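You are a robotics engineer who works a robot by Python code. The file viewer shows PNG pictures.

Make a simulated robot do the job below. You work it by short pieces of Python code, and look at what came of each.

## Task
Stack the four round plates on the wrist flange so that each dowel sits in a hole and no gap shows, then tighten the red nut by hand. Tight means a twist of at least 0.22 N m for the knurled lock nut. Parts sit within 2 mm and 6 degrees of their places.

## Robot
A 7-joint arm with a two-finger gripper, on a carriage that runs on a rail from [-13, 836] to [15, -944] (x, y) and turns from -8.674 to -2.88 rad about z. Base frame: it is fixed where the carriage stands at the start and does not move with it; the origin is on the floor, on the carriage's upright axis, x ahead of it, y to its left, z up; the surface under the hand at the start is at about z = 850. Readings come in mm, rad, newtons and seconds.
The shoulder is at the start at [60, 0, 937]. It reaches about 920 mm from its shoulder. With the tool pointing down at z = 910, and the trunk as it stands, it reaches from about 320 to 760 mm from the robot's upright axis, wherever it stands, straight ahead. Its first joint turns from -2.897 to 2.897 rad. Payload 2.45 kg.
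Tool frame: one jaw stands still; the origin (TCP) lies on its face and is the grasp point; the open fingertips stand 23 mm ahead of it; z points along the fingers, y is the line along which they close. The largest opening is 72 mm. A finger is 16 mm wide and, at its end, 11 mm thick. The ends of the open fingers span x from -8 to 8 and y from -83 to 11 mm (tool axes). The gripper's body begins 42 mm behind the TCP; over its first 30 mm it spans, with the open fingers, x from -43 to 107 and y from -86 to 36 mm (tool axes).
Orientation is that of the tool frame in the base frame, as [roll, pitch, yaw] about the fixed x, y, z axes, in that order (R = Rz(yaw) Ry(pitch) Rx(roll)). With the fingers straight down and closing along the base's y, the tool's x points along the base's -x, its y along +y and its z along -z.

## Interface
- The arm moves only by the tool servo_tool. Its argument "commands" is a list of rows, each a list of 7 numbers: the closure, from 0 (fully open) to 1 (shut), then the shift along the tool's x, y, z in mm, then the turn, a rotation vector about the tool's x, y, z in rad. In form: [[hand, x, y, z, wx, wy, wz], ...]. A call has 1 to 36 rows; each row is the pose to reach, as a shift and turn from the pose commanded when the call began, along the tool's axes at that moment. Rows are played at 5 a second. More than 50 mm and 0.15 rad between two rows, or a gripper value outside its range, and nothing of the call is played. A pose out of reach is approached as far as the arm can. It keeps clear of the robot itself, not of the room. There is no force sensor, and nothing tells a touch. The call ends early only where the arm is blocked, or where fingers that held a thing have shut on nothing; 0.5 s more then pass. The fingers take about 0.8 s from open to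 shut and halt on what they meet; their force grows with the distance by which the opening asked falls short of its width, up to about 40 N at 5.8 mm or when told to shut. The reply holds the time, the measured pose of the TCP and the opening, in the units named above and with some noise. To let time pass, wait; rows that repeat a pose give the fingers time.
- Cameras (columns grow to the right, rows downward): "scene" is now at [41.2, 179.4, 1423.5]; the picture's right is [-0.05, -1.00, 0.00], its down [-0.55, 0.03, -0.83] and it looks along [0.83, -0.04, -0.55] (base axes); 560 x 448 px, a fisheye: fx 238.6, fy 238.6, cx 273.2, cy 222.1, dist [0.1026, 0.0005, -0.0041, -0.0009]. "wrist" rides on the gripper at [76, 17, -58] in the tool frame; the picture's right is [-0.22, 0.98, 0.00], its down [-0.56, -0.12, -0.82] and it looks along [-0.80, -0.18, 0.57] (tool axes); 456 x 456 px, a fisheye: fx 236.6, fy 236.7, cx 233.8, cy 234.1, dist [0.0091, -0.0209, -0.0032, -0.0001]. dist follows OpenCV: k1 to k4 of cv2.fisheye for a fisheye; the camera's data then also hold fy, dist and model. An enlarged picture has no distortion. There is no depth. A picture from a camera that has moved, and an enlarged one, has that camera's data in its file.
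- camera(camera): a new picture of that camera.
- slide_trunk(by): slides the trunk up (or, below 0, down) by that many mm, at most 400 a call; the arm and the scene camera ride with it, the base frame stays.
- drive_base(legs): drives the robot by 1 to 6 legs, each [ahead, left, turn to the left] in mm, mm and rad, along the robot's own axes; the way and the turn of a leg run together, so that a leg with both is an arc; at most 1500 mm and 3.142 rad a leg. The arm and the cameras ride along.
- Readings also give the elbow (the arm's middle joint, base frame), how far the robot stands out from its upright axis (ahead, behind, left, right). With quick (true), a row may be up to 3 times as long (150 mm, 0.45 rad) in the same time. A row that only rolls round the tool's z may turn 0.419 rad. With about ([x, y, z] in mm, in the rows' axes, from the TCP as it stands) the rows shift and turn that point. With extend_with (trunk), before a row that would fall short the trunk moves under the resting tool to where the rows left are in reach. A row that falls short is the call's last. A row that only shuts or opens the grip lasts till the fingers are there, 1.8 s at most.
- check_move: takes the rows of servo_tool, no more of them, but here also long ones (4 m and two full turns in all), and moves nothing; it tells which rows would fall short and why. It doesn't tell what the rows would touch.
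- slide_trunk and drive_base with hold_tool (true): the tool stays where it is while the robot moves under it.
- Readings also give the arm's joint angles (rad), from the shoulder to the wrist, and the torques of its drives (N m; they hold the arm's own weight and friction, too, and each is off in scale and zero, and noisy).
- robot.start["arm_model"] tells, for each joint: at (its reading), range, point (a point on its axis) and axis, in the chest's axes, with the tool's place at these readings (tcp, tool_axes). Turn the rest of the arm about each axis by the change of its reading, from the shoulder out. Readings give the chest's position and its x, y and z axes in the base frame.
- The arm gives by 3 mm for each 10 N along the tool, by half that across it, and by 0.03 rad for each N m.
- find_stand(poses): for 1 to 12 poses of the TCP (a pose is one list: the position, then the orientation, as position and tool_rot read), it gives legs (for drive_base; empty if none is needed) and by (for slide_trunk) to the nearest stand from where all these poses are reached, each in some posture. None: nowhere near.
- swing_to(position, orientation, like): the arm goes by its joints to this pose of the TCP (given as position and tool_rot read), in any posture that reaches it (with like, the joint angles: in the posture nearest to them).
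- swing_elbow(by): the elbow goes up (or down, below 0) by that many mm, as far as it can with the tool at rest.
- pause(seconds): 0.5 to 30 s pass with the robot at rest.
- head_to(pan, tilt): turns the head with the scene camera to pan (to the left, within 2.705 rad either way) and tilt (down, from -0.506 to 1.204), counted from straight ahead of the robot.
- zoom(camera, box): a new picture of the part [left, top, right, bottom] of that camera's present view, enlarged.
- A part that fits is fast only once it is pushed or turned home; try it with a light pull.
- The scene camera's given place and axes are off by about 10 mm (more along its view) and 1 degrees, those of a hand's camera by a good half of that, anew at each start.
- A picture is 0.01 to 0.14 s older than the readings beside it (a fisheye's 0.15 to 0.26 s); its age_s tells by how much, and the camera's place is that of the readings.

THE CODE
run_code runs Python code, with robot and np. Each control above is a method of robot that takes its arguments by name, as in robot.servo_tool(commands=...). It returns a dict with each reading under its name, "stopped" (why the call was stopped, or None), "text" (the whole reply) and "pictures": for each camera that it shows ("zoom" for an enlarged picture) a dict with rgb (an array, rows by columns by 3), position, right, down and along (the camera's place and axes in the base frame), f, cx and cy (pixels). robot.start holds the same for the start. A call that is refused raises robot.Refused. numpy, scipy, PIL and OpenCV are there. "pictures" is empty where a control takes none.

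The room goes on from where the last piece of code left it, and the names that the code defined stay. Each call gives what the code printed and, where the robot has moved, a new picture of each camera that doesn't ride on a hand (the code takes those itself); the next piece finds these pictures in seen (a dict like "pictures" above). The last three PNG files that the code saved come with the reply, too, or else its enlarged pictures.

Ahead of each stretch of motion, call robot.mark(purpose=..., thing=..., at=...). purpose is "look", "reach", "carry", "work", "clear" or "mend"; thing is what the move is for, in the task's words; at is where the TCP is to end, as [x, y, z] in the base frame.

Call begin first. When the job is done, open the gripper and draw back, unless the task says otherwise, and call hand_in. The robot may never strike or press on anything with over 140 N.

Request:
begin()

```text
The code runs in /workdir/runs/start0.
clock: 0.0
position: [372.4, 307.2, 1165.3]
tool_rot: [3.141, 0.0, -3.141]
width: 71.9
joint angles: [-0.82, 0.185, -0.056, 1.449, -0.564, 1.824, 0.192]
joint torques: [-0.47, -14.1, -2.23, -9.99, 0.11, 0.1, -0.05]
elbow: [139.7, 82.4, 1328.0]
trunk travel left (down, up): [-420.0, 170.0]
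robot x, y, heading: [-2.9, 0.9, 0.0]
stands out: [429.0, 228.0, 1048.0, 1156.0]
chest position: [0.2, -0.5, 937.1]
chest axes: [[1.0, 0.0, 0.0], [0.0, 1.0, 0.0], [0.0, 0.0, 1.0]]
head pan, tilt: [-0.051, 0.586]
at 0 s; pictures: scene
```

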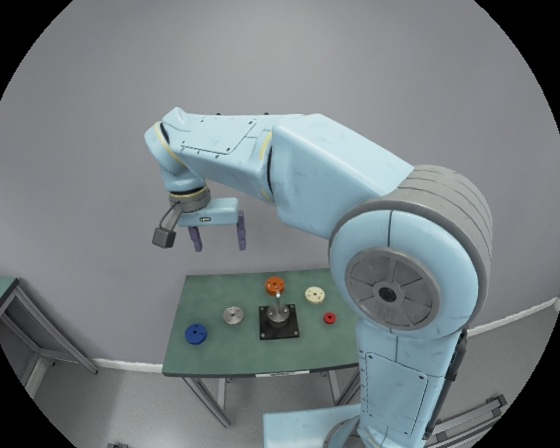

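```python
print(robot.start.keys())
print(robot.start["arm_model"])
for k,v in robot.start['pictures'].items():
    print(k,{a:b for a,b in v.items() if a!='rgb'})
z=robot.zoom(camera="scene",box=[170,255,350,375])
print(z['text'])
print({a:b for a,b in z['pictures']['zoom'].items() if a!='rgb'}, z['pictures']['zoom']['rgb'].shape)
w=robot.camera(camera="wrist")
print(w['text'])
from PIL import Image
Image.fromarray(z['pictures']['zoom']['rgb']).save('z.png')
Image.fromarray(w['pictures']['wrist']['rgb']).save('w.png')
```

```text
dict_keys(['stopped', 'text', 'clock', 'position', 'tool_rot', 'width', 'joint angles', 'joint torques', 'elbow', 'trunk travel left (down, up)', 'robot x, y, heading', 'stands out', 'chest position', 'chest axes', 'head pan, tilt', 'pictures', 'arm_model'])
{'at': [-0.82065, 0.18588, -0.0555, 1.44827, -0.56287, 1.82317, 0.19234], 'range': [[-2.86234, 2.86234], [-1.46608, 2.05949], [-2.56563, 2.56563], [0.03491, 2.56563], [-2.86234, 2.86234], [-2.86234, 2.86234], [-3.00197, 3.00197]], 'point': [[60.0, 0.0, -168.4], [60.0, 0.0, 0.0], [75.3, 16.5, 119.7], [138.3, 80.9, 391.8], [214.4, 154.6, 423.5], [373.0, 307.0, 409.6], [373.0, 307.0, 339.6]], 'axis': [[0.0, 0.0, -1.0], [-0.7316, 0.6817, 0.0], [0.1259, 0.1352, 0.9828], [-0.6933, 0.7206, -0.0103], [0.7196, 0.6915, -0.0629], [-0.1654, 0.85, -0.5002], [0.0001, 0.0, -1.0]], 'slides': [False, False, False, False, False, False, False], 'tcp': [373.0, 307.0, 228.0], 'tool_axes': [[-1.0, 0.0001, -0.0001], [0.0001, 1.0, 0.0], [0.0001, 0.0, -1.0]]}
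scene {'position': array([  41.2,  179.4, 1423.5]), 'right': array([-0.051 , -0.9987,  0.    ]), 'down': array([-0.5531,  0.0283, -0.8326]), 'along': array([ 0.8315, -0.0425, -0.5539]), 'f': 238.6, 'cx': 273.2, 'cy': 222.1, 'fy': 238.6, 'dist': array([ 0.1026,  0.0005, -0.0041, -0.0009]), 'model': 'fisheye', 'age_s': 0.249}
wrist {'position': array([ 297.5,  323.9, 1220.9]), 'right': array([ 2.180e-01,  9.759e-01, -5.000e-04]), 'down': array([ 0.5596, -0.1246,  0.8193]), 'along': array([ 0.7996, -0.1789, -0.5733]), 'f': 236.6, 'cx': 233.8, 'cy': 234.1, 'fy': 236.7, 'dist': array([ 0.0091, -0.0209, -0.0032, -0.0001]), 'model': 'fisheye', 'age_s': 0.19}
2.70 times; it has an f, cx and cy of its own
{'position': array([  41.2,  179.4, 1423.5]), 'right': array([-0.051 , -0.9987,  0.    ]), 'down': array([-0.5531,  0.0283, -0.8326]), 'along': array([ 0.8315, -0.0425, -0.5539]), 'f': 643.6, 'cx': 324.0, 'cy': -5.1, 'age_s': 0.249} (560, 560, 3)
taken
at 0 s; pictures: z.png, w.png
```

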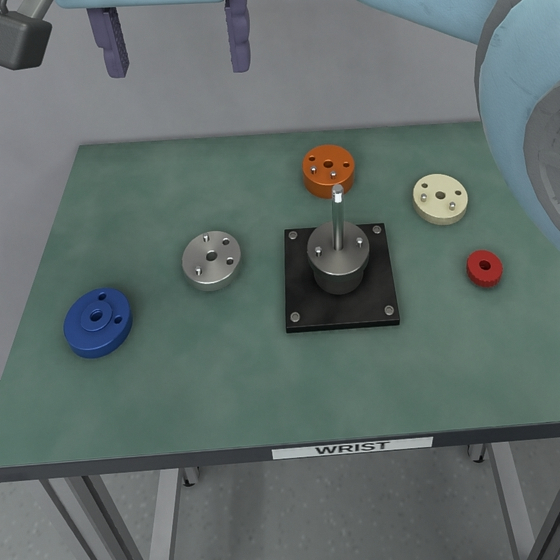

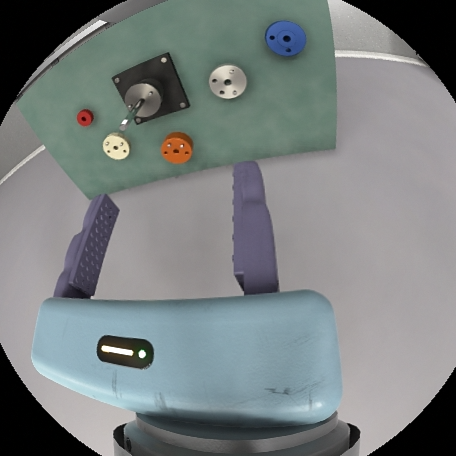

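```python
import cv2
def zm(cam,cx,cy,h):
    r=robot.zoom(camera=cam,box=[cx-h,cy-h,cx+h,cy+h])
    return r['pictures']['zoom'],r['text']
S={}
for n,(x,y) in dict(blue=(196,334),steel=(233,315),orange=(275,286),cream=(315,295),flange=(278,311),nut=(329,318)).items():
    S[n],t=zm('scene',x,y,22)
    print(n,t,{a:b for a,b in S[n].items() if a in('f','cx','cy')})
W={}
for n,(x,y) in dict(blue=(285,39),steel=(228,81),orange=(177,147),cream=(116,146),flange=(140,104),nut=(85,118)).items():
    W[n],t=zm('wrist',x,y,30)
    print(n,t,{a:b for a,b in W[n].items() if a !='rgb'})
def grid(L,nc=3):
    L=list(L)
    while len(L)%nc: L.append(np.zeros_like(L[0]))
    return np.vstack([np.hstack(L[i:i+nc]) for i in range(0,len(L),nc)])
Image.fromarray(grid([s['rgb'] for s in S.values()])).save('z.png')
Image.fromarray(grid([s['rgb'] for s in W.values()])).save('w.png')
```

```text
blue 8.76 times; it has an f, cx and cy of its own {'f': 2089.1, 'cx': 1023.7, 'cy': -794.5}
steel 8.76 times; it has an f, cx and cy of its own {'f': 2089.1, 'cx': 654.4, 'cy': -578.7}
orange 8.76 times; it has an f, cx and cy of its own {'f': 2089.1, 'cx': 263.4, 'cy': -293.5}
cream 8.76 times; it has an f, cx and cy of its own {'f': 2089.1, 'cx': -102.9, 'cy': -384.5}
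flange 8.76 times; it has an f, cx and cy of its own {'f': 2089.1, 'cx': 235.6, 'cy': -531.4}
nut 8.76 times; it has an f, cx and cy of its own {'f': 2089.1, 'cx': -243.2, 'cy': -614.6}
blue 2.67 times; it has an f, cx and cy of its own {'position': array([ 297.5,  323.9, 1220.9]), 'right': array([ 2.180e-01,  9.759e-01, -5.000e-04]), 'down': array([ 0.5596, -0.1246,  0.8193]), 'along': array([ 0.7996, -0.1789, -0.5733]), 'f': 631.5, 'cx': 15.3, 'cy': 987.6, 'age_s': 0.19}
steel 4.59 times; it has an f, cx and cy of its own {'position': array([ 297.5,  323.9, 1220.9]), 'right': array([ 2.180e-01,  9.759e-01, -5.000e-04]), 'down': array([ 0.5596, -0.1246,  0.8193]), 'along': array([ 0.7996, -0.1789, -0.5733]), 'f': 1085.8, 'cx': 262.6, 'cy': 1077.3, 'age_s': 0.19}
orange 5.99 times; it has an f, cx and cy of its own {'position': array([ 297.5,  323.9, 1220.9]), 'right': array([ 2.180e-01,  9.759e-01, -5.000e-04]), 'down': array([ 0.5596, -0.1246,  0.8193]), 'along': array([ 0.7996, -0.1789, -0.5733]), 'f': 1417.6, 'cx': 609.0, 'cy': 805.7, 'age_s': 0.19}
cream 4.68 times; it has an f, cx and cy of its own {'position': array([ 297.5,  323.9, 1220.9]), 'right': array([ 2.180e-01,  9.759e-01, -5.000e-04]), 'down': array([ 0.5596, -0.1246,  0.8193]), 'along': array([ 0.7996, -0.1789, -0.5733]), 'f': 1107.9, 'cx': 895.7, 'cy': 731.1, 'age_s': 0.19}
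flange 4.21 times; it has an f, cx and cy of its own {'position': array([ 297.5,  323.9, 1220.9]), 'right': array([ 2.180e-01,  9.759e-01, -5.000e-04]), 'down': array([ 0.5596, -0.1246,  0.8193]), 'along': array([ 0.7996, -0.1789, -0.5733]), 'f': 995.8, 'cx': 728.6, 'cy': 915.7, 'age_s': 0.19}
nut 3.20 times; it has an f, cx and cy of its own {'position': array([ 297.5,  323.9, 1220.9]), 'right': array([ 2.180e-01,  9.759e-01, -5.000e-04]), 'down': array([ 0.5596, -0.1246,  0.8193]), 'along': array([ 0.7996, -0.1789, -0.5733]), 'f': 757.4, 'cx': 893.6, 'cy': 751.5, 'age_s': 0.19}
at 0 s; pictures: z.png, w.png
```

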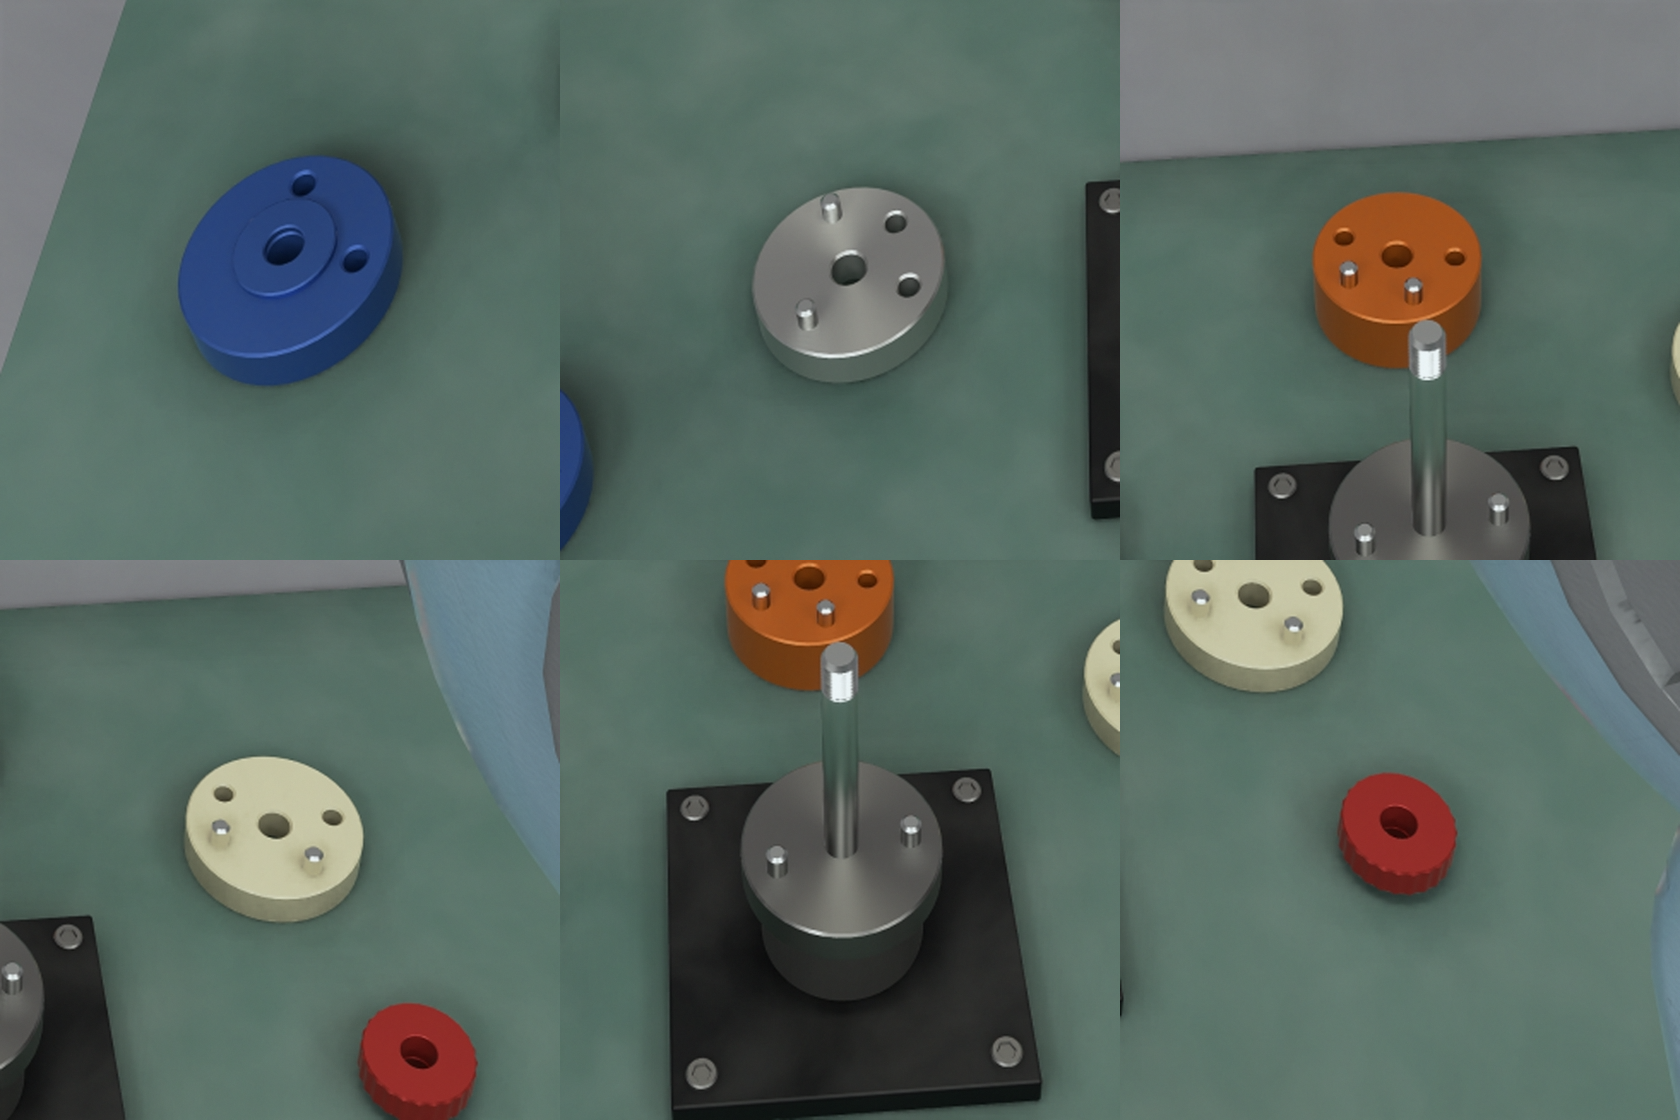

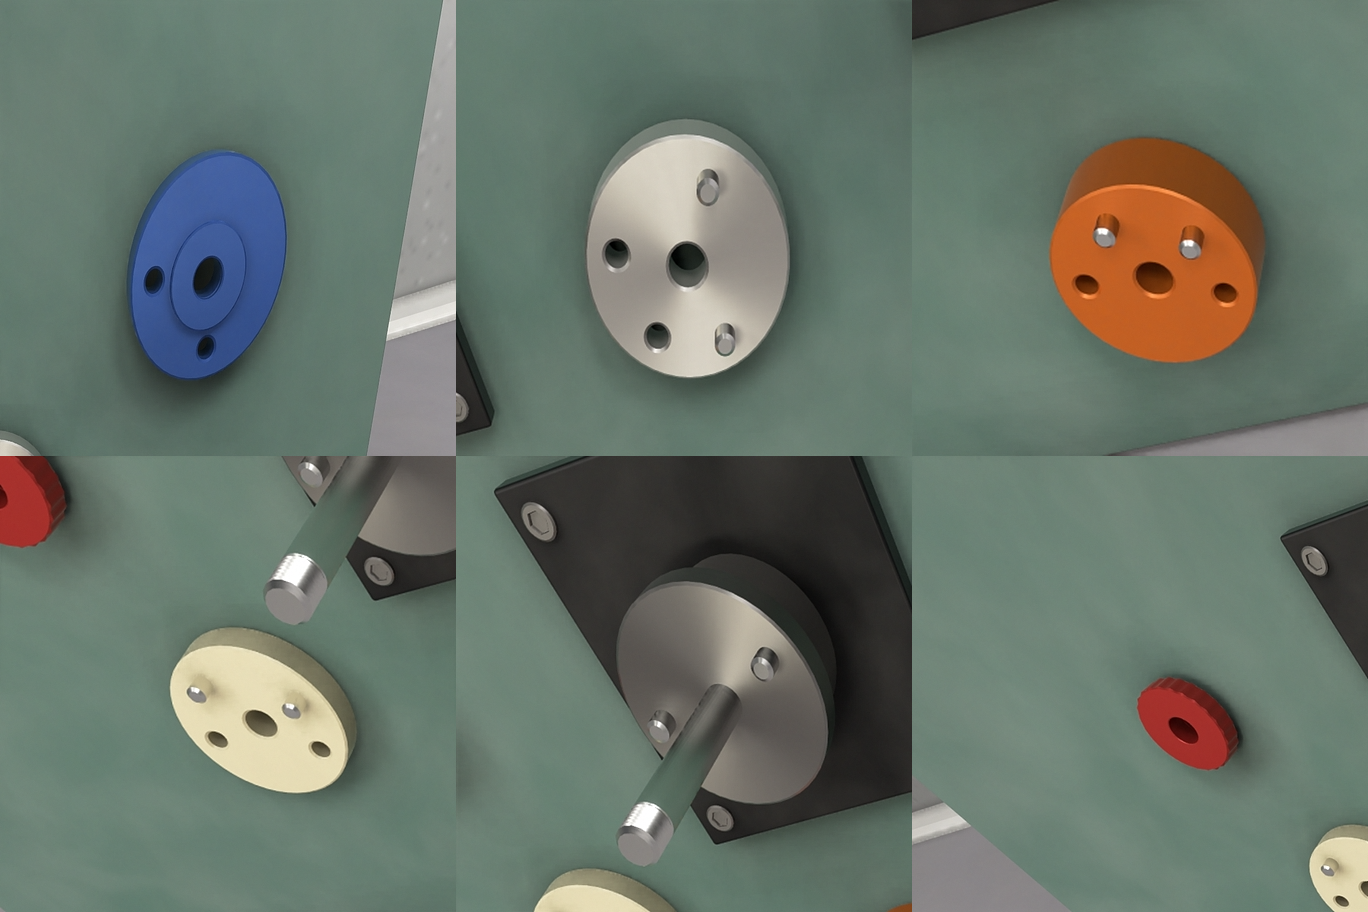

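```python
from scipy.spatial.transform import Rotation as Rot
from scipy.optimize import least_squares
np.set_printoptions(precision=2,suppress=True,linewidth=150)
def Rc(p):
    M=np.array([p['right'],p['down'],p['along']]).T
    u,s,vt=np.linalg.svd(M); return u@vt
def ray(p,uv):
    d=Rc(p)@np.array([(uv[0]-p['cx'])/p['f'],(uv[1]-p['cy'])/p['f'],1]); return np.array(p['position']),d/np.linalg.norm(d)
def tri(rs):
    A=np.zeros((3,3));b=np.zeros(3)
    for o,d in rs:
        M=np.eye(3)-np.outer(d,d);A+=M;b+=M@o
    X=np.linalg.solve(A,b)
    return X,[np.linalg.norm(np.cross(X-o,d)) for o,d in rs]
F={'blue':{'c':((284,246),(208,276)),'h1':((304,183),(205,347)),'h2':((356,259),(154,279))},
'steel':{'c':((289,268),(231,265)),'h1':((335,221),(201,337)),'h2':((348,285),(160,255)),'d1':((271,202),(269,346)),'d2':((246,307),(252,193))},
'orange':{'c':((277,254),(242,279)),'h1':((224,237),(313,294)),'h2':((335,257),(174,286)),'d1':((228,268),(279,250)),'d2':((294,285),(193,238))},
'cream':{'c':((274,265),(261,267)),'h1':((223,233),(320,293)),'h2':((332,257),(217,283)),'d1':((220,267),(291,255)),'d2':((314,294),(196,239))},
'flange':{'top':((279,96),(183,391)),'d1':((216,294),(307,214)),'d2':((351,264),(203,275)),'s1':((406,229),(264,362)),'s2':((447,491),(83,66))},
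'nut':{'c':((278,261),(271,274))}}
for n,f in F.items():
    for k,(a,b) in f.items():
        X,e=tri([ray(S[n],a),ray(W[n],b)]);print(n,k,X,np.round(e,2))
```

```text
blue c [353.33 369.69 891.16] [11.93 11.93]
blue h1 [372.04 369.42 888.68] [12.11 12.11]
blue h2 [351.54 351.91 884.88] [12.32 12.32]
steel c [417.82 279.12 865.38] [12.87 12.87]
steel h1 [434.64 266.39 862.44] [12.74 12.74]
steel h2 [411.78 260.77 864.19] [12.6 12.6]
steel d1 [438.68 285.81 868.31] [12.58 12.58]
steel d2 [400.23 289.05 874.6 ] [12.6 12.6]
orange c [532.52 154.69 855.08] [11.76 11.76]
orange h1 [543.01 172.81 853.27] [11.64 11.64]
orange h2 [529.78 134.33 855.67] [11.49 11.49]
orange d1 [521.2  172.3  862.35] [11.55 11.55]
orange d2 [512.02 150.19 862.95] [11.57 11.57]
cream c [487.18  35.24 849.3 ] [11.7 11.7]
cream h1 [501.77  49.6  848.77] [11.64 11.64]
cream h2 [489.09  15.06 849.74] [11.61 11.61]
cream d1 [481.28  55.19 857.28] [11.43 11.43]
cream d2 [468.09  26.92 858.33] [11.5 11.5]
flange top [402.03 154.41 972.41] [10.63 10.63]
flange d1 [393.18 174.01 901.21] [11.68 11.68]
flange d2 [401.52 134.45 899.38] [11.68 11.68]
flange s1 [446.45 111.   851.71] [12.04 12.04]
flange s2 [357.44 111.69 857.8 ] [12.21 12.21]
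nut c [395.66  12.77 859.51] [11.97 11.97]
at 0 s; pictures: none, as the robot has not moved
```

```python
def proj(p,X):
    X=np.atleast_2d(X); q=(X-np.array(p['position']))@Rc(p)
    if p.get('model')=='fisheye':
        r=np.hypot(q[:,0],q[:,1]); th=np.arctan2(r,q[:,2]); k=p['dist']
        td=th*(1+k[0]*th**2+k[1]*th**4+k[2]*th**6+k[3]*th**8)
        return np.c_[p['cx']+p['f']*td*q[:,0]/np.maximum(r,1e-9),p['cy']+p['fy']*td*q[:,1]/np.maximum(r,1e-9)]
    return np.c_[p['cx']+p['f']*q[:,0]/q[:,2],p['cy']+p['f']*q[:,1]/q[:,2]]
def onz(p,uv,z):
    o,d=ray(p,uv); return o+d*(z-o[2])/d[2]
def rect(p,c,half=40,n=480):
    g=(np.arange(n)-(n-1)/2)*2*half/n
    YY,XX=np.meshgrid(-g,-g)
    X=np.c_[c[0]+XX.ravel(),c[1]+YY.ravel(),np.full(n*n,c[2])]
    uv=proj(p,X).astype(np.float32)
    return cv2.remap(p['rgb'],uv[:,0].reshape(n,n),uv[:,1].reshape(n,n),cv2.INTER_CUBIC)
zt=dict(blue=866,steel=864,orange=874,cream=862)
L=[];L2=[]
for n in zt:
    c=onz(W[n],F[n]['c'][1],zt[n]);c2=onz(S[n],F[n]['c'][0],zt[n]);print(n,c,c2)
    L.append(rect(W[n],c));L2.append(rect(S[n],c2))
Image.fromarray(grid(L+L2,4)).save('r.png')
a,t=zm('scene',218,232,40);print(t)
Image.fromarray(a['rgb']).save('z.png')
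b,t=zm('wrist',252,225,75);print(t)
c,t=zm('wrist',88,245,60);print(t)
d,t=zm('wrist',285,39,21);print(t)
Image.fromarray(grid([b['rgb'],c['rgb'],d['rgb']])).save('w.png')
for i in range(3):
    r=robot.camera(camera='wrist');print(r.keys(),r['pictures']['wrist']['position'])
```

```text
blue [353.34 385.39 866.  ] [371.65 366.59 866.  ]
steel [410.2  289.57 864.  ] [428.04 269.58 864.  ]
orange [509.06 171.61 874.  ] [529.6  149.81 874.  ]
cream [469.95  55.26 862.  ] [490.51  31.64 862.  ]
6.62 times; it has an f, cx and cy of its own
2.77 times; it has an f, cx and cy of its own
2.17 times; it has an f, cx and cy of its own
3.96 times; it has an f, cx and cy of its own
dict_keys(['stopped', 'text', 'taken', 'pictures']) [ 297.5  323.9 1220.9]
dict_keys(['stopped', 'text', 'taken', 'pictures']) [ 297.5  323.9 1220.9]
dict_keys(['stopped', 'text', 'taken', 'pictures']) [ 297.5  323.9 1220.9]
at 0 s; pictures: r.png, z.png, w.png
```

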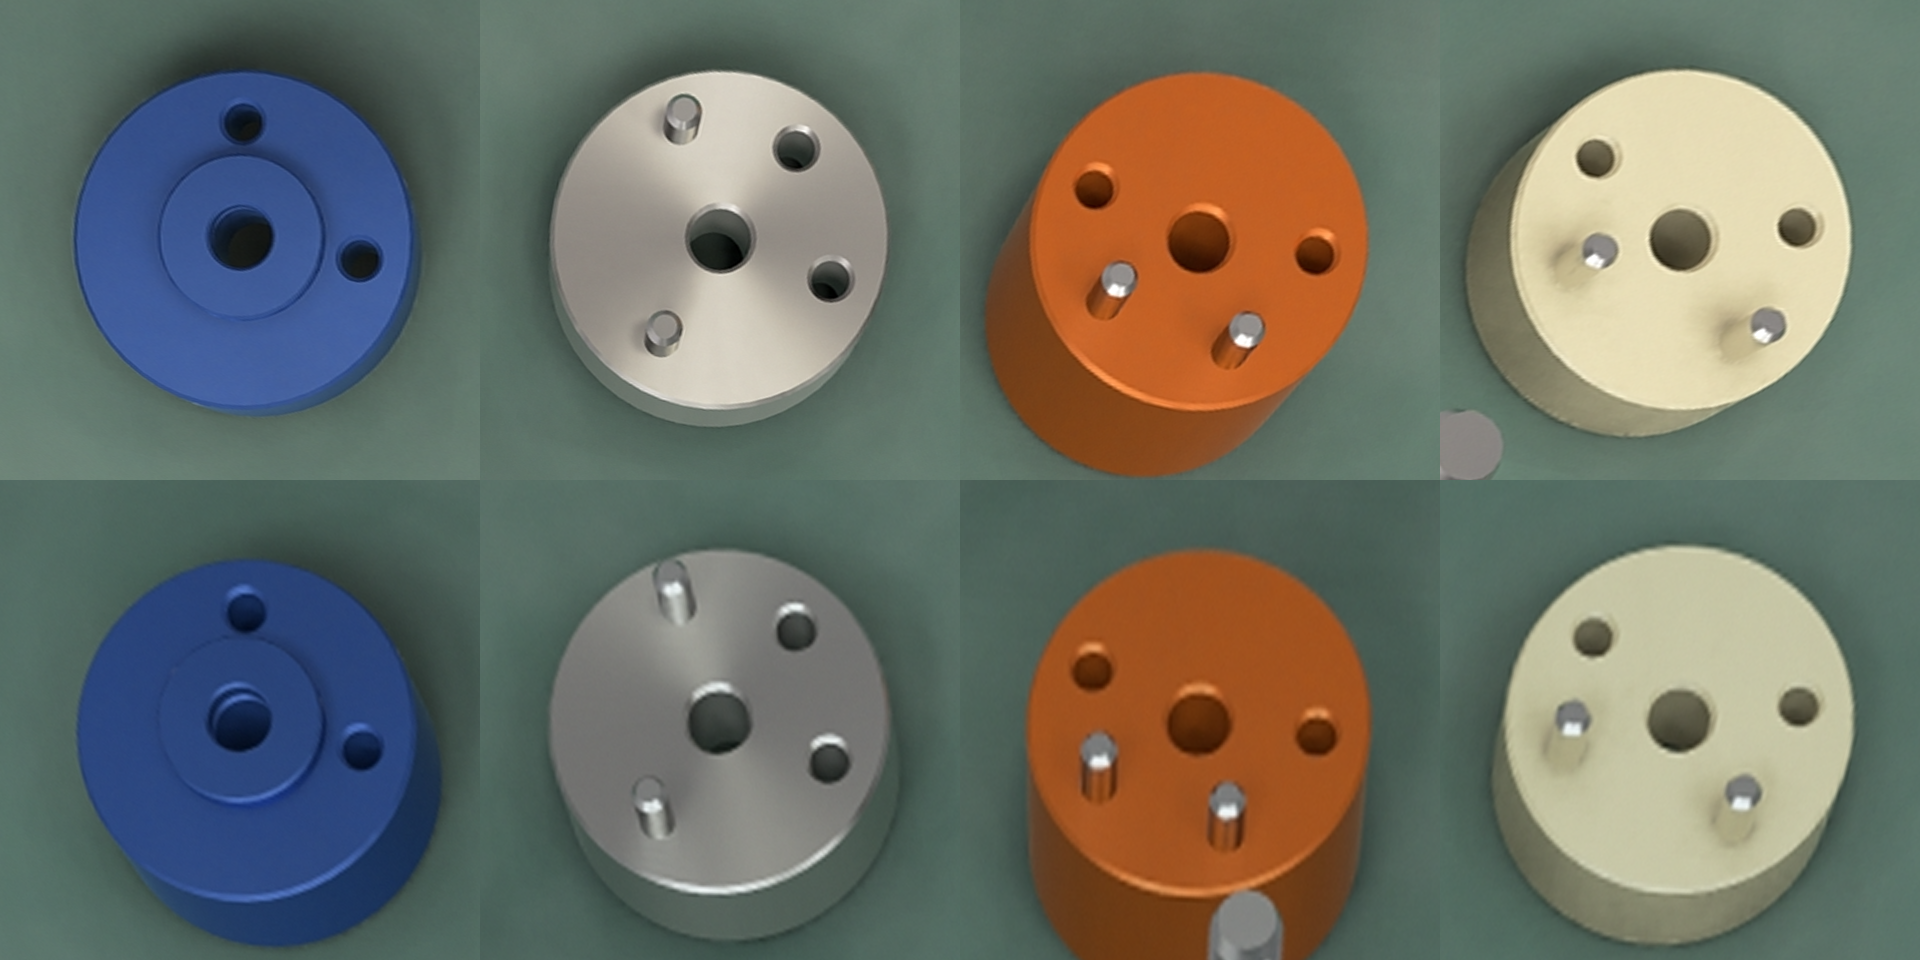

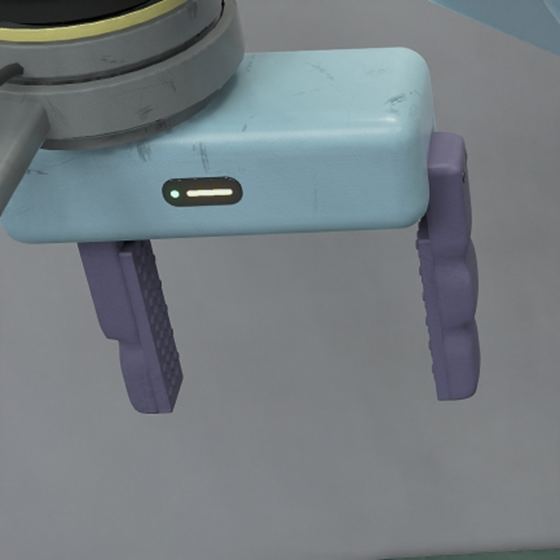

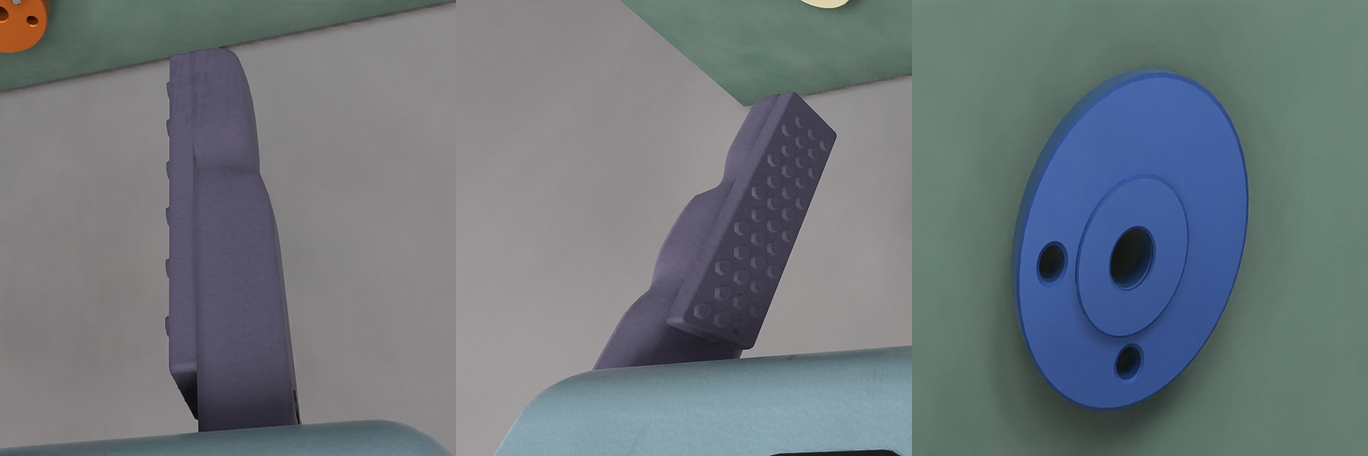

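```python
def T(pos,rpy):
    M=np.eye(4);M[:3,:3]=Rot.from_euler('xyz',rpy).as_matrix();M[:3,3]=pos;return M
def Tc(p):
    M=np.eye(4);M[:3,:3]=Rc(p);M[:3,3]=p['position'];return M
T0=T(robot.start['position'],robot.start['tool_rot'])
print(robot.start['position'],robot.start['tool_rot'])
Xn=np.linalg.inv(T0)@Tc(b)
with np.printoptions(precision=4): print(Xn)
def tp(M,X): return np.atleast_2d(X)@M[:3,:3].T+M[:3,3]
fa,fb,fc=a,b,c
print(proj(fc,tp(T0,[[8,-72,23],[-8,-72,23]])),proj(fb,tp(T0,[[8,0,23],[-8,0,23],[8,11,23]])))
print(proj(fa,tp(T0,[[8,0,23],[-8,0,23],[8,-72,23],[-8,-72,23]])))
f1,t=zm('wrist',243,172,22);print(t)
f2,t=zm('wrist',108,203,22);print(t)
f3,t=zm('wrist',243,278,22);print(t)
f4,t=zm('wrist',82,282,22);print(t)
Image.fromarray(grid([f1['rgb'],f2['rgb'],f3['rgb'],f4['rgb']],2)).resize((1368,1368),Image.BICUBIC).save('w.png')
```

```text
[372.4, 307.2, 1165.3] [3.141, 0.0, -3.141]
[[ -0.2186  -0.5595  -0.7995  74.8901]
 [  0.9758  -0.1244  -0.1797  16.7773]
 [  0.0011  -0.8194   0.5732 -55.5901]
 [  0.       0.       0.       1.    ]]
[[327.65 119.64]
 [374.28 163.02]] [[158.23  96.64]
 [179.51 166.04]
 [228.78  84.43]]
[[117.69 432.49]
 [131.38 393.33]
 [390.64 423.28]
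 [395.9  384.68]]
7.19 times; it has an f, cx and cy of its own
7.19 times; it has an f, cx and cy of its own
7.19 times; it has an f, cx and cy of its own
5.82 times; it has an f, cx and cy of its own
at 0 s; pictures: w.png
```

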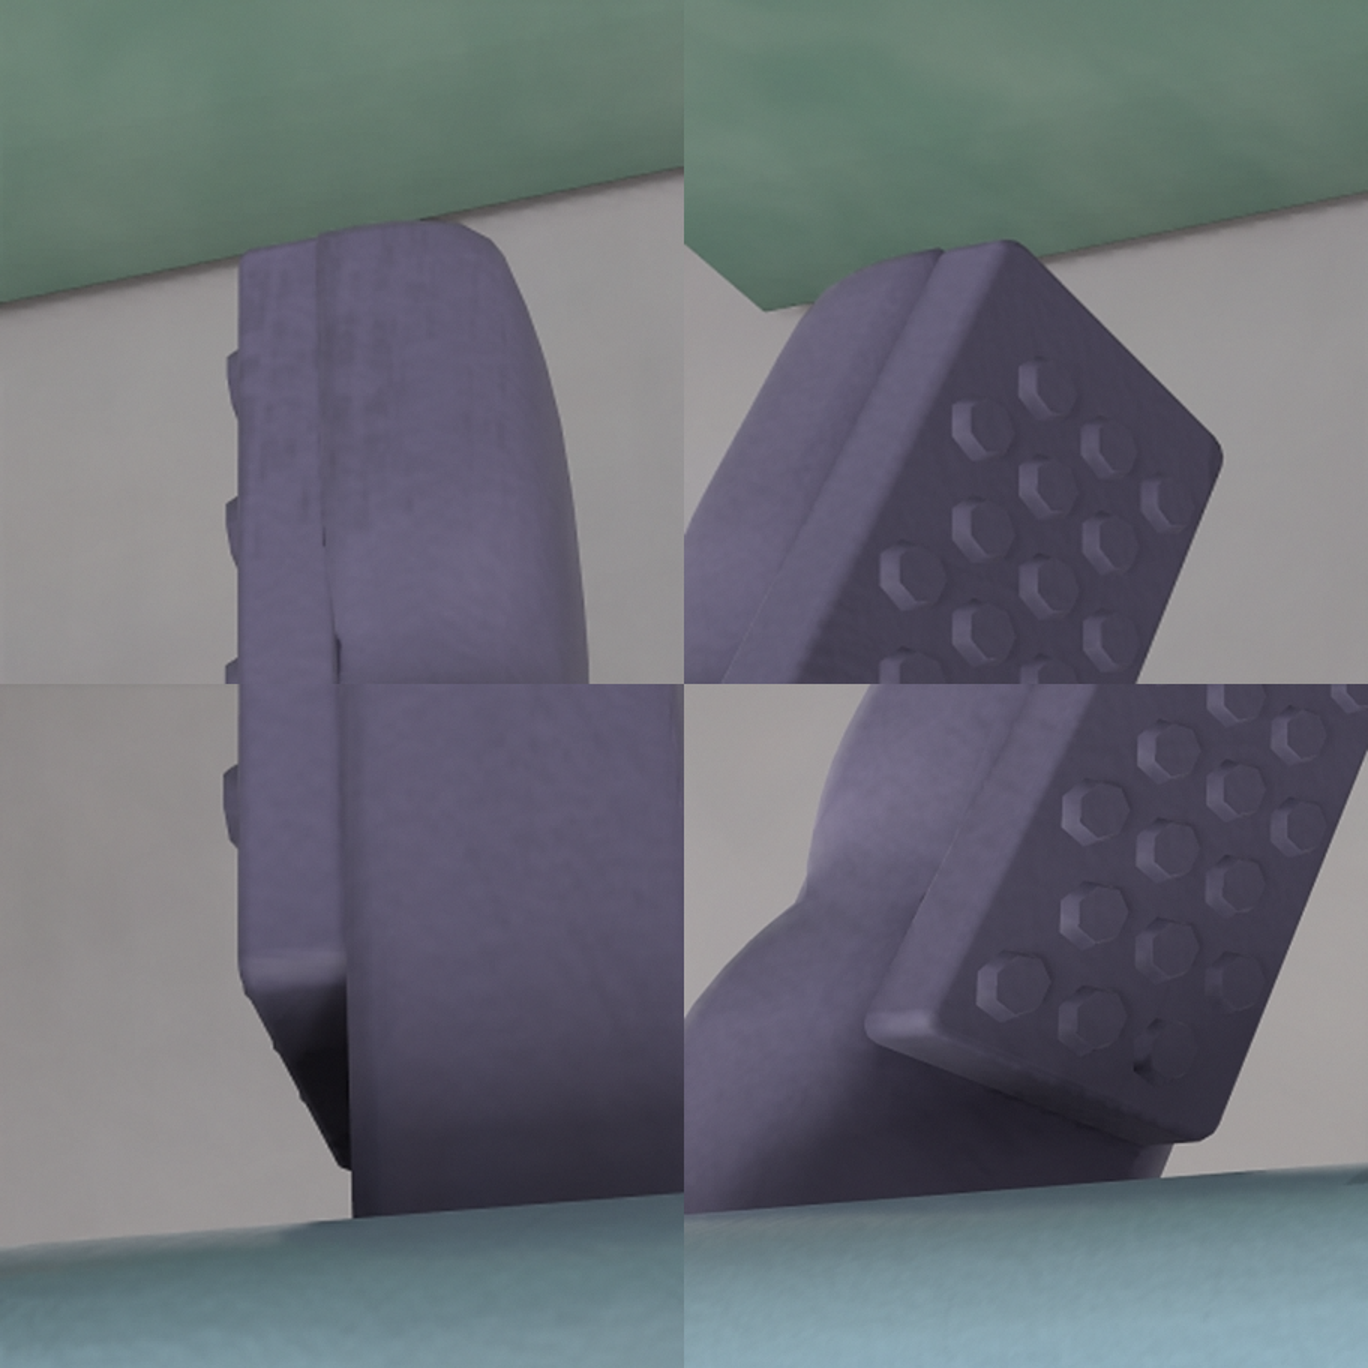

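```python
def dT(v):
    M=np.eye(4);M[:3,:3]=Rot.from_rotvec(v[3:]).as_matrix();M[:3,3]=v[:3];return M
def cray(p,uv):
    d=np.array([(uv[0]-p['cx'])/p['f'],(uv[1]-p['cy'])/p['f'],1.]);return d/np.linalg.norm(d)
def up(u,v): return ((u+.5)/1.5-.5,(v+.5)/1.5-.5)
FING=[(cray(f1,up(240,251)),(1,0,0)),(cray(f2,up(327,237)),(1,1,0)),(cray(f2,up(544,445)),(-1,1,0)),
(cray(f3,up(238,291)),(1,0,1)),(cray(f3,up(342,486)),(-1,0,1)),(cray(f4,up(244,338)),(1,1,1)),(cray(f4,up(530,457)),(-1,1,1))]
FINGS=[(cray(fa,(172,413)),(1,0,0)),(cray(fa,(183,374)),(-1,0,0)),(cray(fa,(438,401)),(1,1,0))]
Ts=Tc(fa)
def rres(M,d,X):
    q=(X-M[:3,3])@M[:3,:3]; return np.cross(q,d)
keys=[(n,k) for n in F for k in F[n]]
P0=np.array([tri([ray(S[n],F[n][k][0]),ray(W[n],F[n][k][1])])[0] for n,k in keys])
def fp(s,g): 
    hw,zt_,zb,ins=g
    return np.array([s[0]*hw,(-72-ins) if s[1] else ins,zb if s[2] else zt_])
def res(v):
    X=Xn@dT(v[:6]);Ms=Ts@dT(v[6:12]);g=v[12:16];P=v[16:].reshape(-1,3)
    r=[v[:3]/4,v[3:6]/.007,v[6:9]/np.array([8,8,15]),v[9:12]/.013,[(g[0]-8)/.3,(g[1]-23)/.3,g[3]/.3]]
    for d,s in FING:r.append(rres(X,d,fp(s,g))/.12)
    for d,s in FINGS:r.append(rres(Ms,d,tp(T0,fp(s,g))[0])/.7)
    D=dict(zip(keys,P))
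    for (n,k),p in D.items():
        r.append(rres(Ms,cray(S[n],F[n][k][0]),p)/.4);r.append(rres(T0@X,cray(W[n],F[n][k][1]),p)/.3)
    for n in ['steel','orange','cream']:
        r.append([(D[n,'c'][2]-D[n,'h1'][2])/.1,(D[n,'c'][2]-D[n,'h2'][2])/.1,(D[n,'d1'][2]-D[n,'d2'][2])/.1])
    r.append([(D['flange','s1'][2]-D['flange','s2'][2])/.1,(D['blue','h1'][2]-866)/3,(D['steel','c'][2]-863)/3,(D['cream','c'][2]-862)/3])
    return np.concatenate(r)
s=least_squares(res,np.r_[np.zeros(12),8,23,-23,0,P0.ravel()])
print(s.cost,s.x[:3],np.degrees(s.x[3:6]),s.x[6:9],np.degrees(s.x[9:12]),s.x[12:16])
for k,p in zip(keys,s.x[16:].reshape(-1,3)):print(k,p)
print(s.fun[:50])
X=Xn@dT(s.x[:6]);Ms=Ts@dT(s.x[6:12]);print(X)
v0=s.x.copy()
```

```text
12.252879608880624 [-1.37  6.41 -0.73] [-0.26 -0.13  0.03] [ -3.94   2.49 -13.85] [-0.3  -0.7   0.64] [  7.6   23.05 -30.36   0.11]
('blue', 'c') [358.07 383.   869.38]
('blue', 'h1') [378.09 382.75 866.76]
('blue', 'h2') [354.86 363.3  866.34]
('steel', 'c') [416.35 285.97 863.91]
('steel', 'h1') [431.85 273.06 863.91]
('steel', 'h2') [409.63 267.31 863.91]
('steel', 'd1') [436.26 292.62 869.47]
('steel', 'd2') [400.16 296.07 869.48]
('orange', 'c') [517.44 165.25 873.6 ]
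('orange', 'h1') [526.38 183.11 873.6 ]
('orange', 'h2') [515.17 145.39 873.6 ]
('orange', 'd1') [507.21 182.   879.84]
('orange', 'd2') [498.66 160.48 879.83]
('cream', 'c') [476.87  47.03 862.12]
('cream', 'h1') [490.8   61.29 862.13]
('cream', 'h2') [478.91  27.09 862.12]
('cream', 'd1') [471.43  66.26 869.59]
('cream', 'd2') [459.02  38.08 869.58]
('flange', 'top') [395.37 162.35 980.87]
('flange', 'd1') [388.28 180.8  906.79]
('flange', 'd2') [395.82 142.01 906.27]
('flange', 's1') [439.01 119.82 861.2 ]
('flange', 's2') [353.22 118.22 861.2 ]
('nut', 'c') [389.91  21.44 865.93]
[-0.34  1.6  -0.18 -0.64 -0.32  0.08 -0.49  0.31 -0.92 -0.4  -0.93  0.86 -1.34  0.17  0.35 -0.49  0.04  0.01 -1.12 -0.45 -0.77  1.72  0.28  0.93
  0.54 -0.34  0.06  0.03  0.25 -0.06  0.4  -0.15  0.37 -0.9   0.26 -0.7  -0.38 -0.41 -0.06  0.95 -0.49  0.34 -0.13  0.81 -0.12  0.06  0.17 -0.06
  0.08  0.09]
[[ -0.22  -0.56  -0.8   72.19]
 [  0.98  -0.12  -0.18  14.78]
 [  0.    -0.82   0.57 -61.26]
 [  0.     0.     0.     1.  ]]
at 0 s; pictures: none, as the robot has not moved
```

```python
from scipy.interpolate import PchipInterpolator
def Rpsi(psi):
    a=np.radians(psi);x=np.array([np.cos(a),np.sin(a),0]);z=np.array([0,0,-1.]);return np.array([x,np.cross(z,x),z]).T
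def TP(pos,psi):
    M=np.eye(4);M[:3,:3]=Rpsi(psi);M[:3,3]=pos;return M
class St: pass
st=St();st.T=T0.copy();st.cmd=T0.copy();st.psi=180.;st.g=0.;st.log=[];st.r=robot.start
def upd(r):
    st.r=r;st.T=T(r['position'],r['tool_rot']);st.log.append(r)
    p=np.degrees(np.arctan2(st.T[1,0],st.T[0,0]));st.psi=p%360
    print('t',r['clock'],'pos',r['position'],'psi %.2f'%st.psi,'tilt(mrad)',st.T[:2,2]*1e3,'w',r['width'],'stopped',r['stopped'])
    print('  q',r['joint angles'],'tau',r['joint torques'])
def rows_of(Ts_,gs,base=None):
    B=np.linalg.inv(st.T if base is None else base);rows=[]
    for M,g in zip(Ts_,gs):
        D=B@M;rows.append([float(g),*map(float,D[:3,3]),*map(float,Rot.from_matrix(D[:3,:3]).as_rotvec())])
    return rows
def play(rows,**kw):
    r=robot.servo_tool(commands=rows,**kw);st.cmd=st.cmd@dT(np.array(rows[-1][1:]));upd(r);return r
def path(wps,ns,g=None):
    # wps: [x,y,z,psi]; ns: rows per leg ; smooth, eased
    p0=np.r_[st.T[:3,3],st.psi];pts=np.vstack([p0]+[np.array(w,float) for w in wps]);t=np.r_[0,np.cumsum(ns)]
    f=PchipInterpolator(np.r_[-1,t,t[-1]+1],np.vstack([pts[0],pts,pts[-1]]))
    Q=f(np.arange(1,t[-1]+1));d=np.diff(np.vstack([p0,Q]),axis=0)
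    print('max step',np.linalg.norm(d[:,:3],axis=1).max().round(1),np.radians(abs(d[:,3]).max()).round(3))
    return [TP(q[:3],q[3]) for q in Q]
OBJ=dict(blue=[358,383,866.5],steel=[416.3,286,864],orange=[517.4,165.3,873.6],cream=[476.9,47,862],flange=[395.4,162.3,900],top=[395.4,162.3,981],nut=[389.9,21.4,866])
def wzoom(full,Mcam,C,rad,minh=19):
    q=dict(full);q['position']=Mcam[:3,3];q['right'],q['down'],q['along']=Mcam[:3,:3].T
    an=np.linspace(0,2*np.pi,24)
    uv=proj(q,np.array(C)+rad*np.c_[np.cos(an),np.sin(an),0*an])
    lo,hi=uv.min(0),uv.max(0);c=(lo+hi)/2;h=max((hi-lo).max()/2,minh)
    if np.hypot(c[0]-q['cx'],c[1]-q['cy'])>250 or c.min()<5 or c.max()>450: return None
    box=[max(c[0]-h,0),max(c[1]-h,0),min(c[0]+h,455),min(c[1]+h,455)]
    try: return robot.zoom(camera='wrist',box=[int(round(x)) for x in box])['pictures']['zoom']
    except robot.Refused as e: print(e);return None
VIEWS=[dict(T=T0,Tc=Tc(fb),pics=dict(W,top=W['flange']))]
def view(names):
    full=robot.camera(camera='wrist')['pictures']['wrist']
    V=dict(T=st.T.copy(),Tc=Tc(full),full=full,pics={})
    for n in names:
        p=wzoom(full,st.T@X,OBJ[n],dict(top=9,nut=20).get(n,32))
        if p is not None:V['pics'][n]=p
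    VIEWS.append(V)
    D=np.linalg.inv(st.T)@V['Tc']@np.linalg.inv(Xn)
    print('view',len(VIEWS)-1,list(V['pics']),'cam-vs-reading',D[:3,3],Rot.from_matrix(D[:3,:3]).as_rotvec()*1e3)
    Image.fromarray(grid([full['rgb']]+[p['rgb'] for p in V['pics'].values()],4)).save('w.png')
    return V
print(robot.check_move(commands=rows_of([TP([445,213,1065],237),TP([483,165,925],270),TP([483,165,889],270),TP([483,165,1030],270),TP([450,165,1030],190),TP([419,177,1030],121),TP([419,177,940],121)],[0]*7))['text'])
robot.mark(purpose='reach',thing='orange plate',at=[489,165,889])
r=play(rows_of(path([[447,211,1060,240]],[11]),[0]*11))
print(r['text'])
V=view(list(OBJ))
```

```text
every row is in reach
max step 21.9 0.142
t 2.7 pos [447.8, 209.6, 1059.4] psi 239.85 tilt(mrad) [3.25 0.43] w 71.9 stopped None
  q [-0.517, 0.216, -0.024, 1.735, -0.394, 1.405, -0.956] tau [-0.59, -15.79, -2.21, -10.16, -0.08, 0.01, 0.0]
clock: 2.7
position: [447.8, 209.6, 1059.4]
tool_rot: [-3.139, 0.002, -2.097]
width: 71.9
joint angles: [-0.517, 0.216, -0.024, 1.735, -0.394, 1.405, -0.956]
joint torques: [-0.59, -15.79, -2.21, -10.16, -0.08, 0.01, 0.0]
elbow: [169.6, 58.4, 1325.9]
joints allow a turn about the tool's z of: [5.934, -2.094]
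trunk travel left (down, up): [-420.0, 170.0]
robot x, y, heading: [-2.9, 0.9, 0.0]
stands out: [526.0, 228.0, 1048.0, 1156.0]
chest position: [0.1, -0.5, 937.1]
chest axes: [[1.0, 0.0, 0.0001], [0.0, 1.0, 0.0], [-0.0001, 0.0, 1.0]]
head pan, tilt: [-0.051, 0.586]
view 1 ['blue', 'steel', 'orange', 'flange', 'top'] cam-vs-reading [ 0.63  0.91 -1.26] [-2.71 -2.65 -0.92]
at 3 s; pictures: scene, w.png
```

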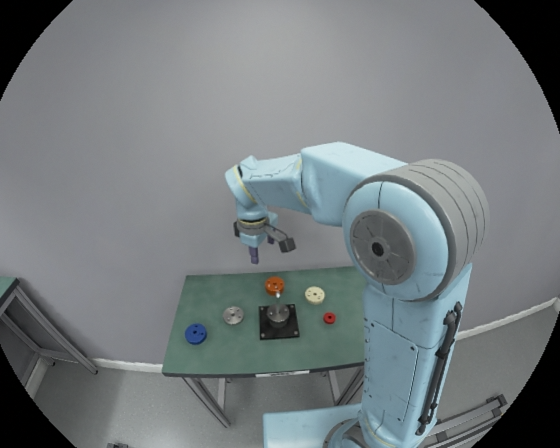

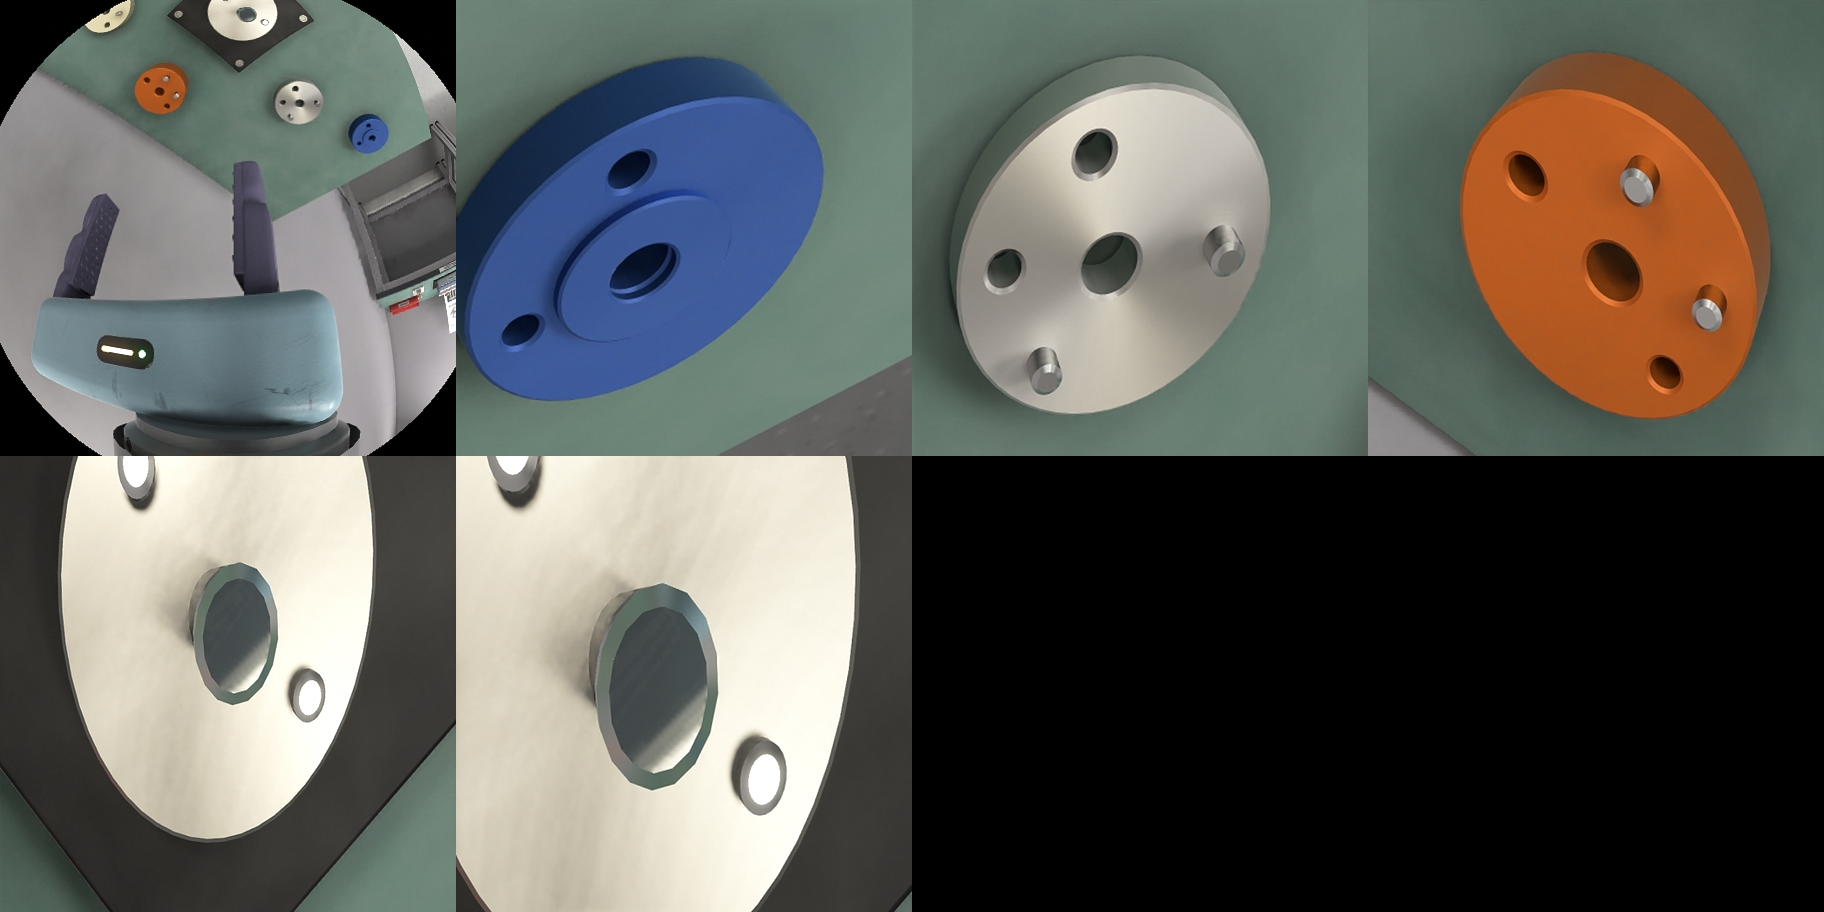

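```python
def withpose(p,M):
    q=dict(p);q['position']=M[:3,3].copy();q['right'],q['down'],q['along']=M[:3,:3].T.copy();return q
Tk=V['Tc']@np.linalg.inv(Xn)
print(Tk[:3,3],Tk[:2,2]*1e3,np.degrees(np.arctan2(Tk[1,0],Tk[0,0]))%360, st.cmd[:3,3])
V['pics']['flange2']=robot.zoom(camera='wrist',box=[165,0,320,75])['pictures']['zoom']
V['pics']['flange3']=robot.zoom(camera='wrist',box=[195,0,290,25])['pictures']['zoom']
V['pics']['cream']=robot.zoom(camera='wrist',box=[80,0,140,40])['pictures']['zoom']
M=Tk@X
L=[rect(withpose(V['pics'][n],M),OBJ[n],32,640) for n in ['blue','steel','orange','flange']]+[rect(withpose(V['pics']['top'],M),OBJ['top'],8,640),rect(withpose(V['pics']['flange3'],M),OBJ['flange'],32,640)]
Image.fromarray(grid(L)).save('r.png')
Image.fromarray(grid([V['pics'][n]['rgb'] for n in ['flange2','flange3','cream']])).save('w.png')
sa,t=zm('scene',262,235,40);Image.fromarray(sa['rgb']).save('z.png');print({k:v for k,v in sa.items() if k!='rgb'})
```

```text
[ 446.69  209.51 1060.66] [2.23 4.07] 239.9037789347301 [ 447.  211. 1060.]
{'position': array([  41. ,  179.4, 1423.5]), 'right': array([-0.05, -1.  ,  0.  ]), 'down': array([-0.55,  0.03, -0.83]), 'along': array([ 0.83, -0.04, -0.55]), 'f': 1638.2, 'cx': 359.2, 'cy': 188.4, 'age_s': 0.237}
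at 3 s; pictures: r.png, w.png, z.png
```

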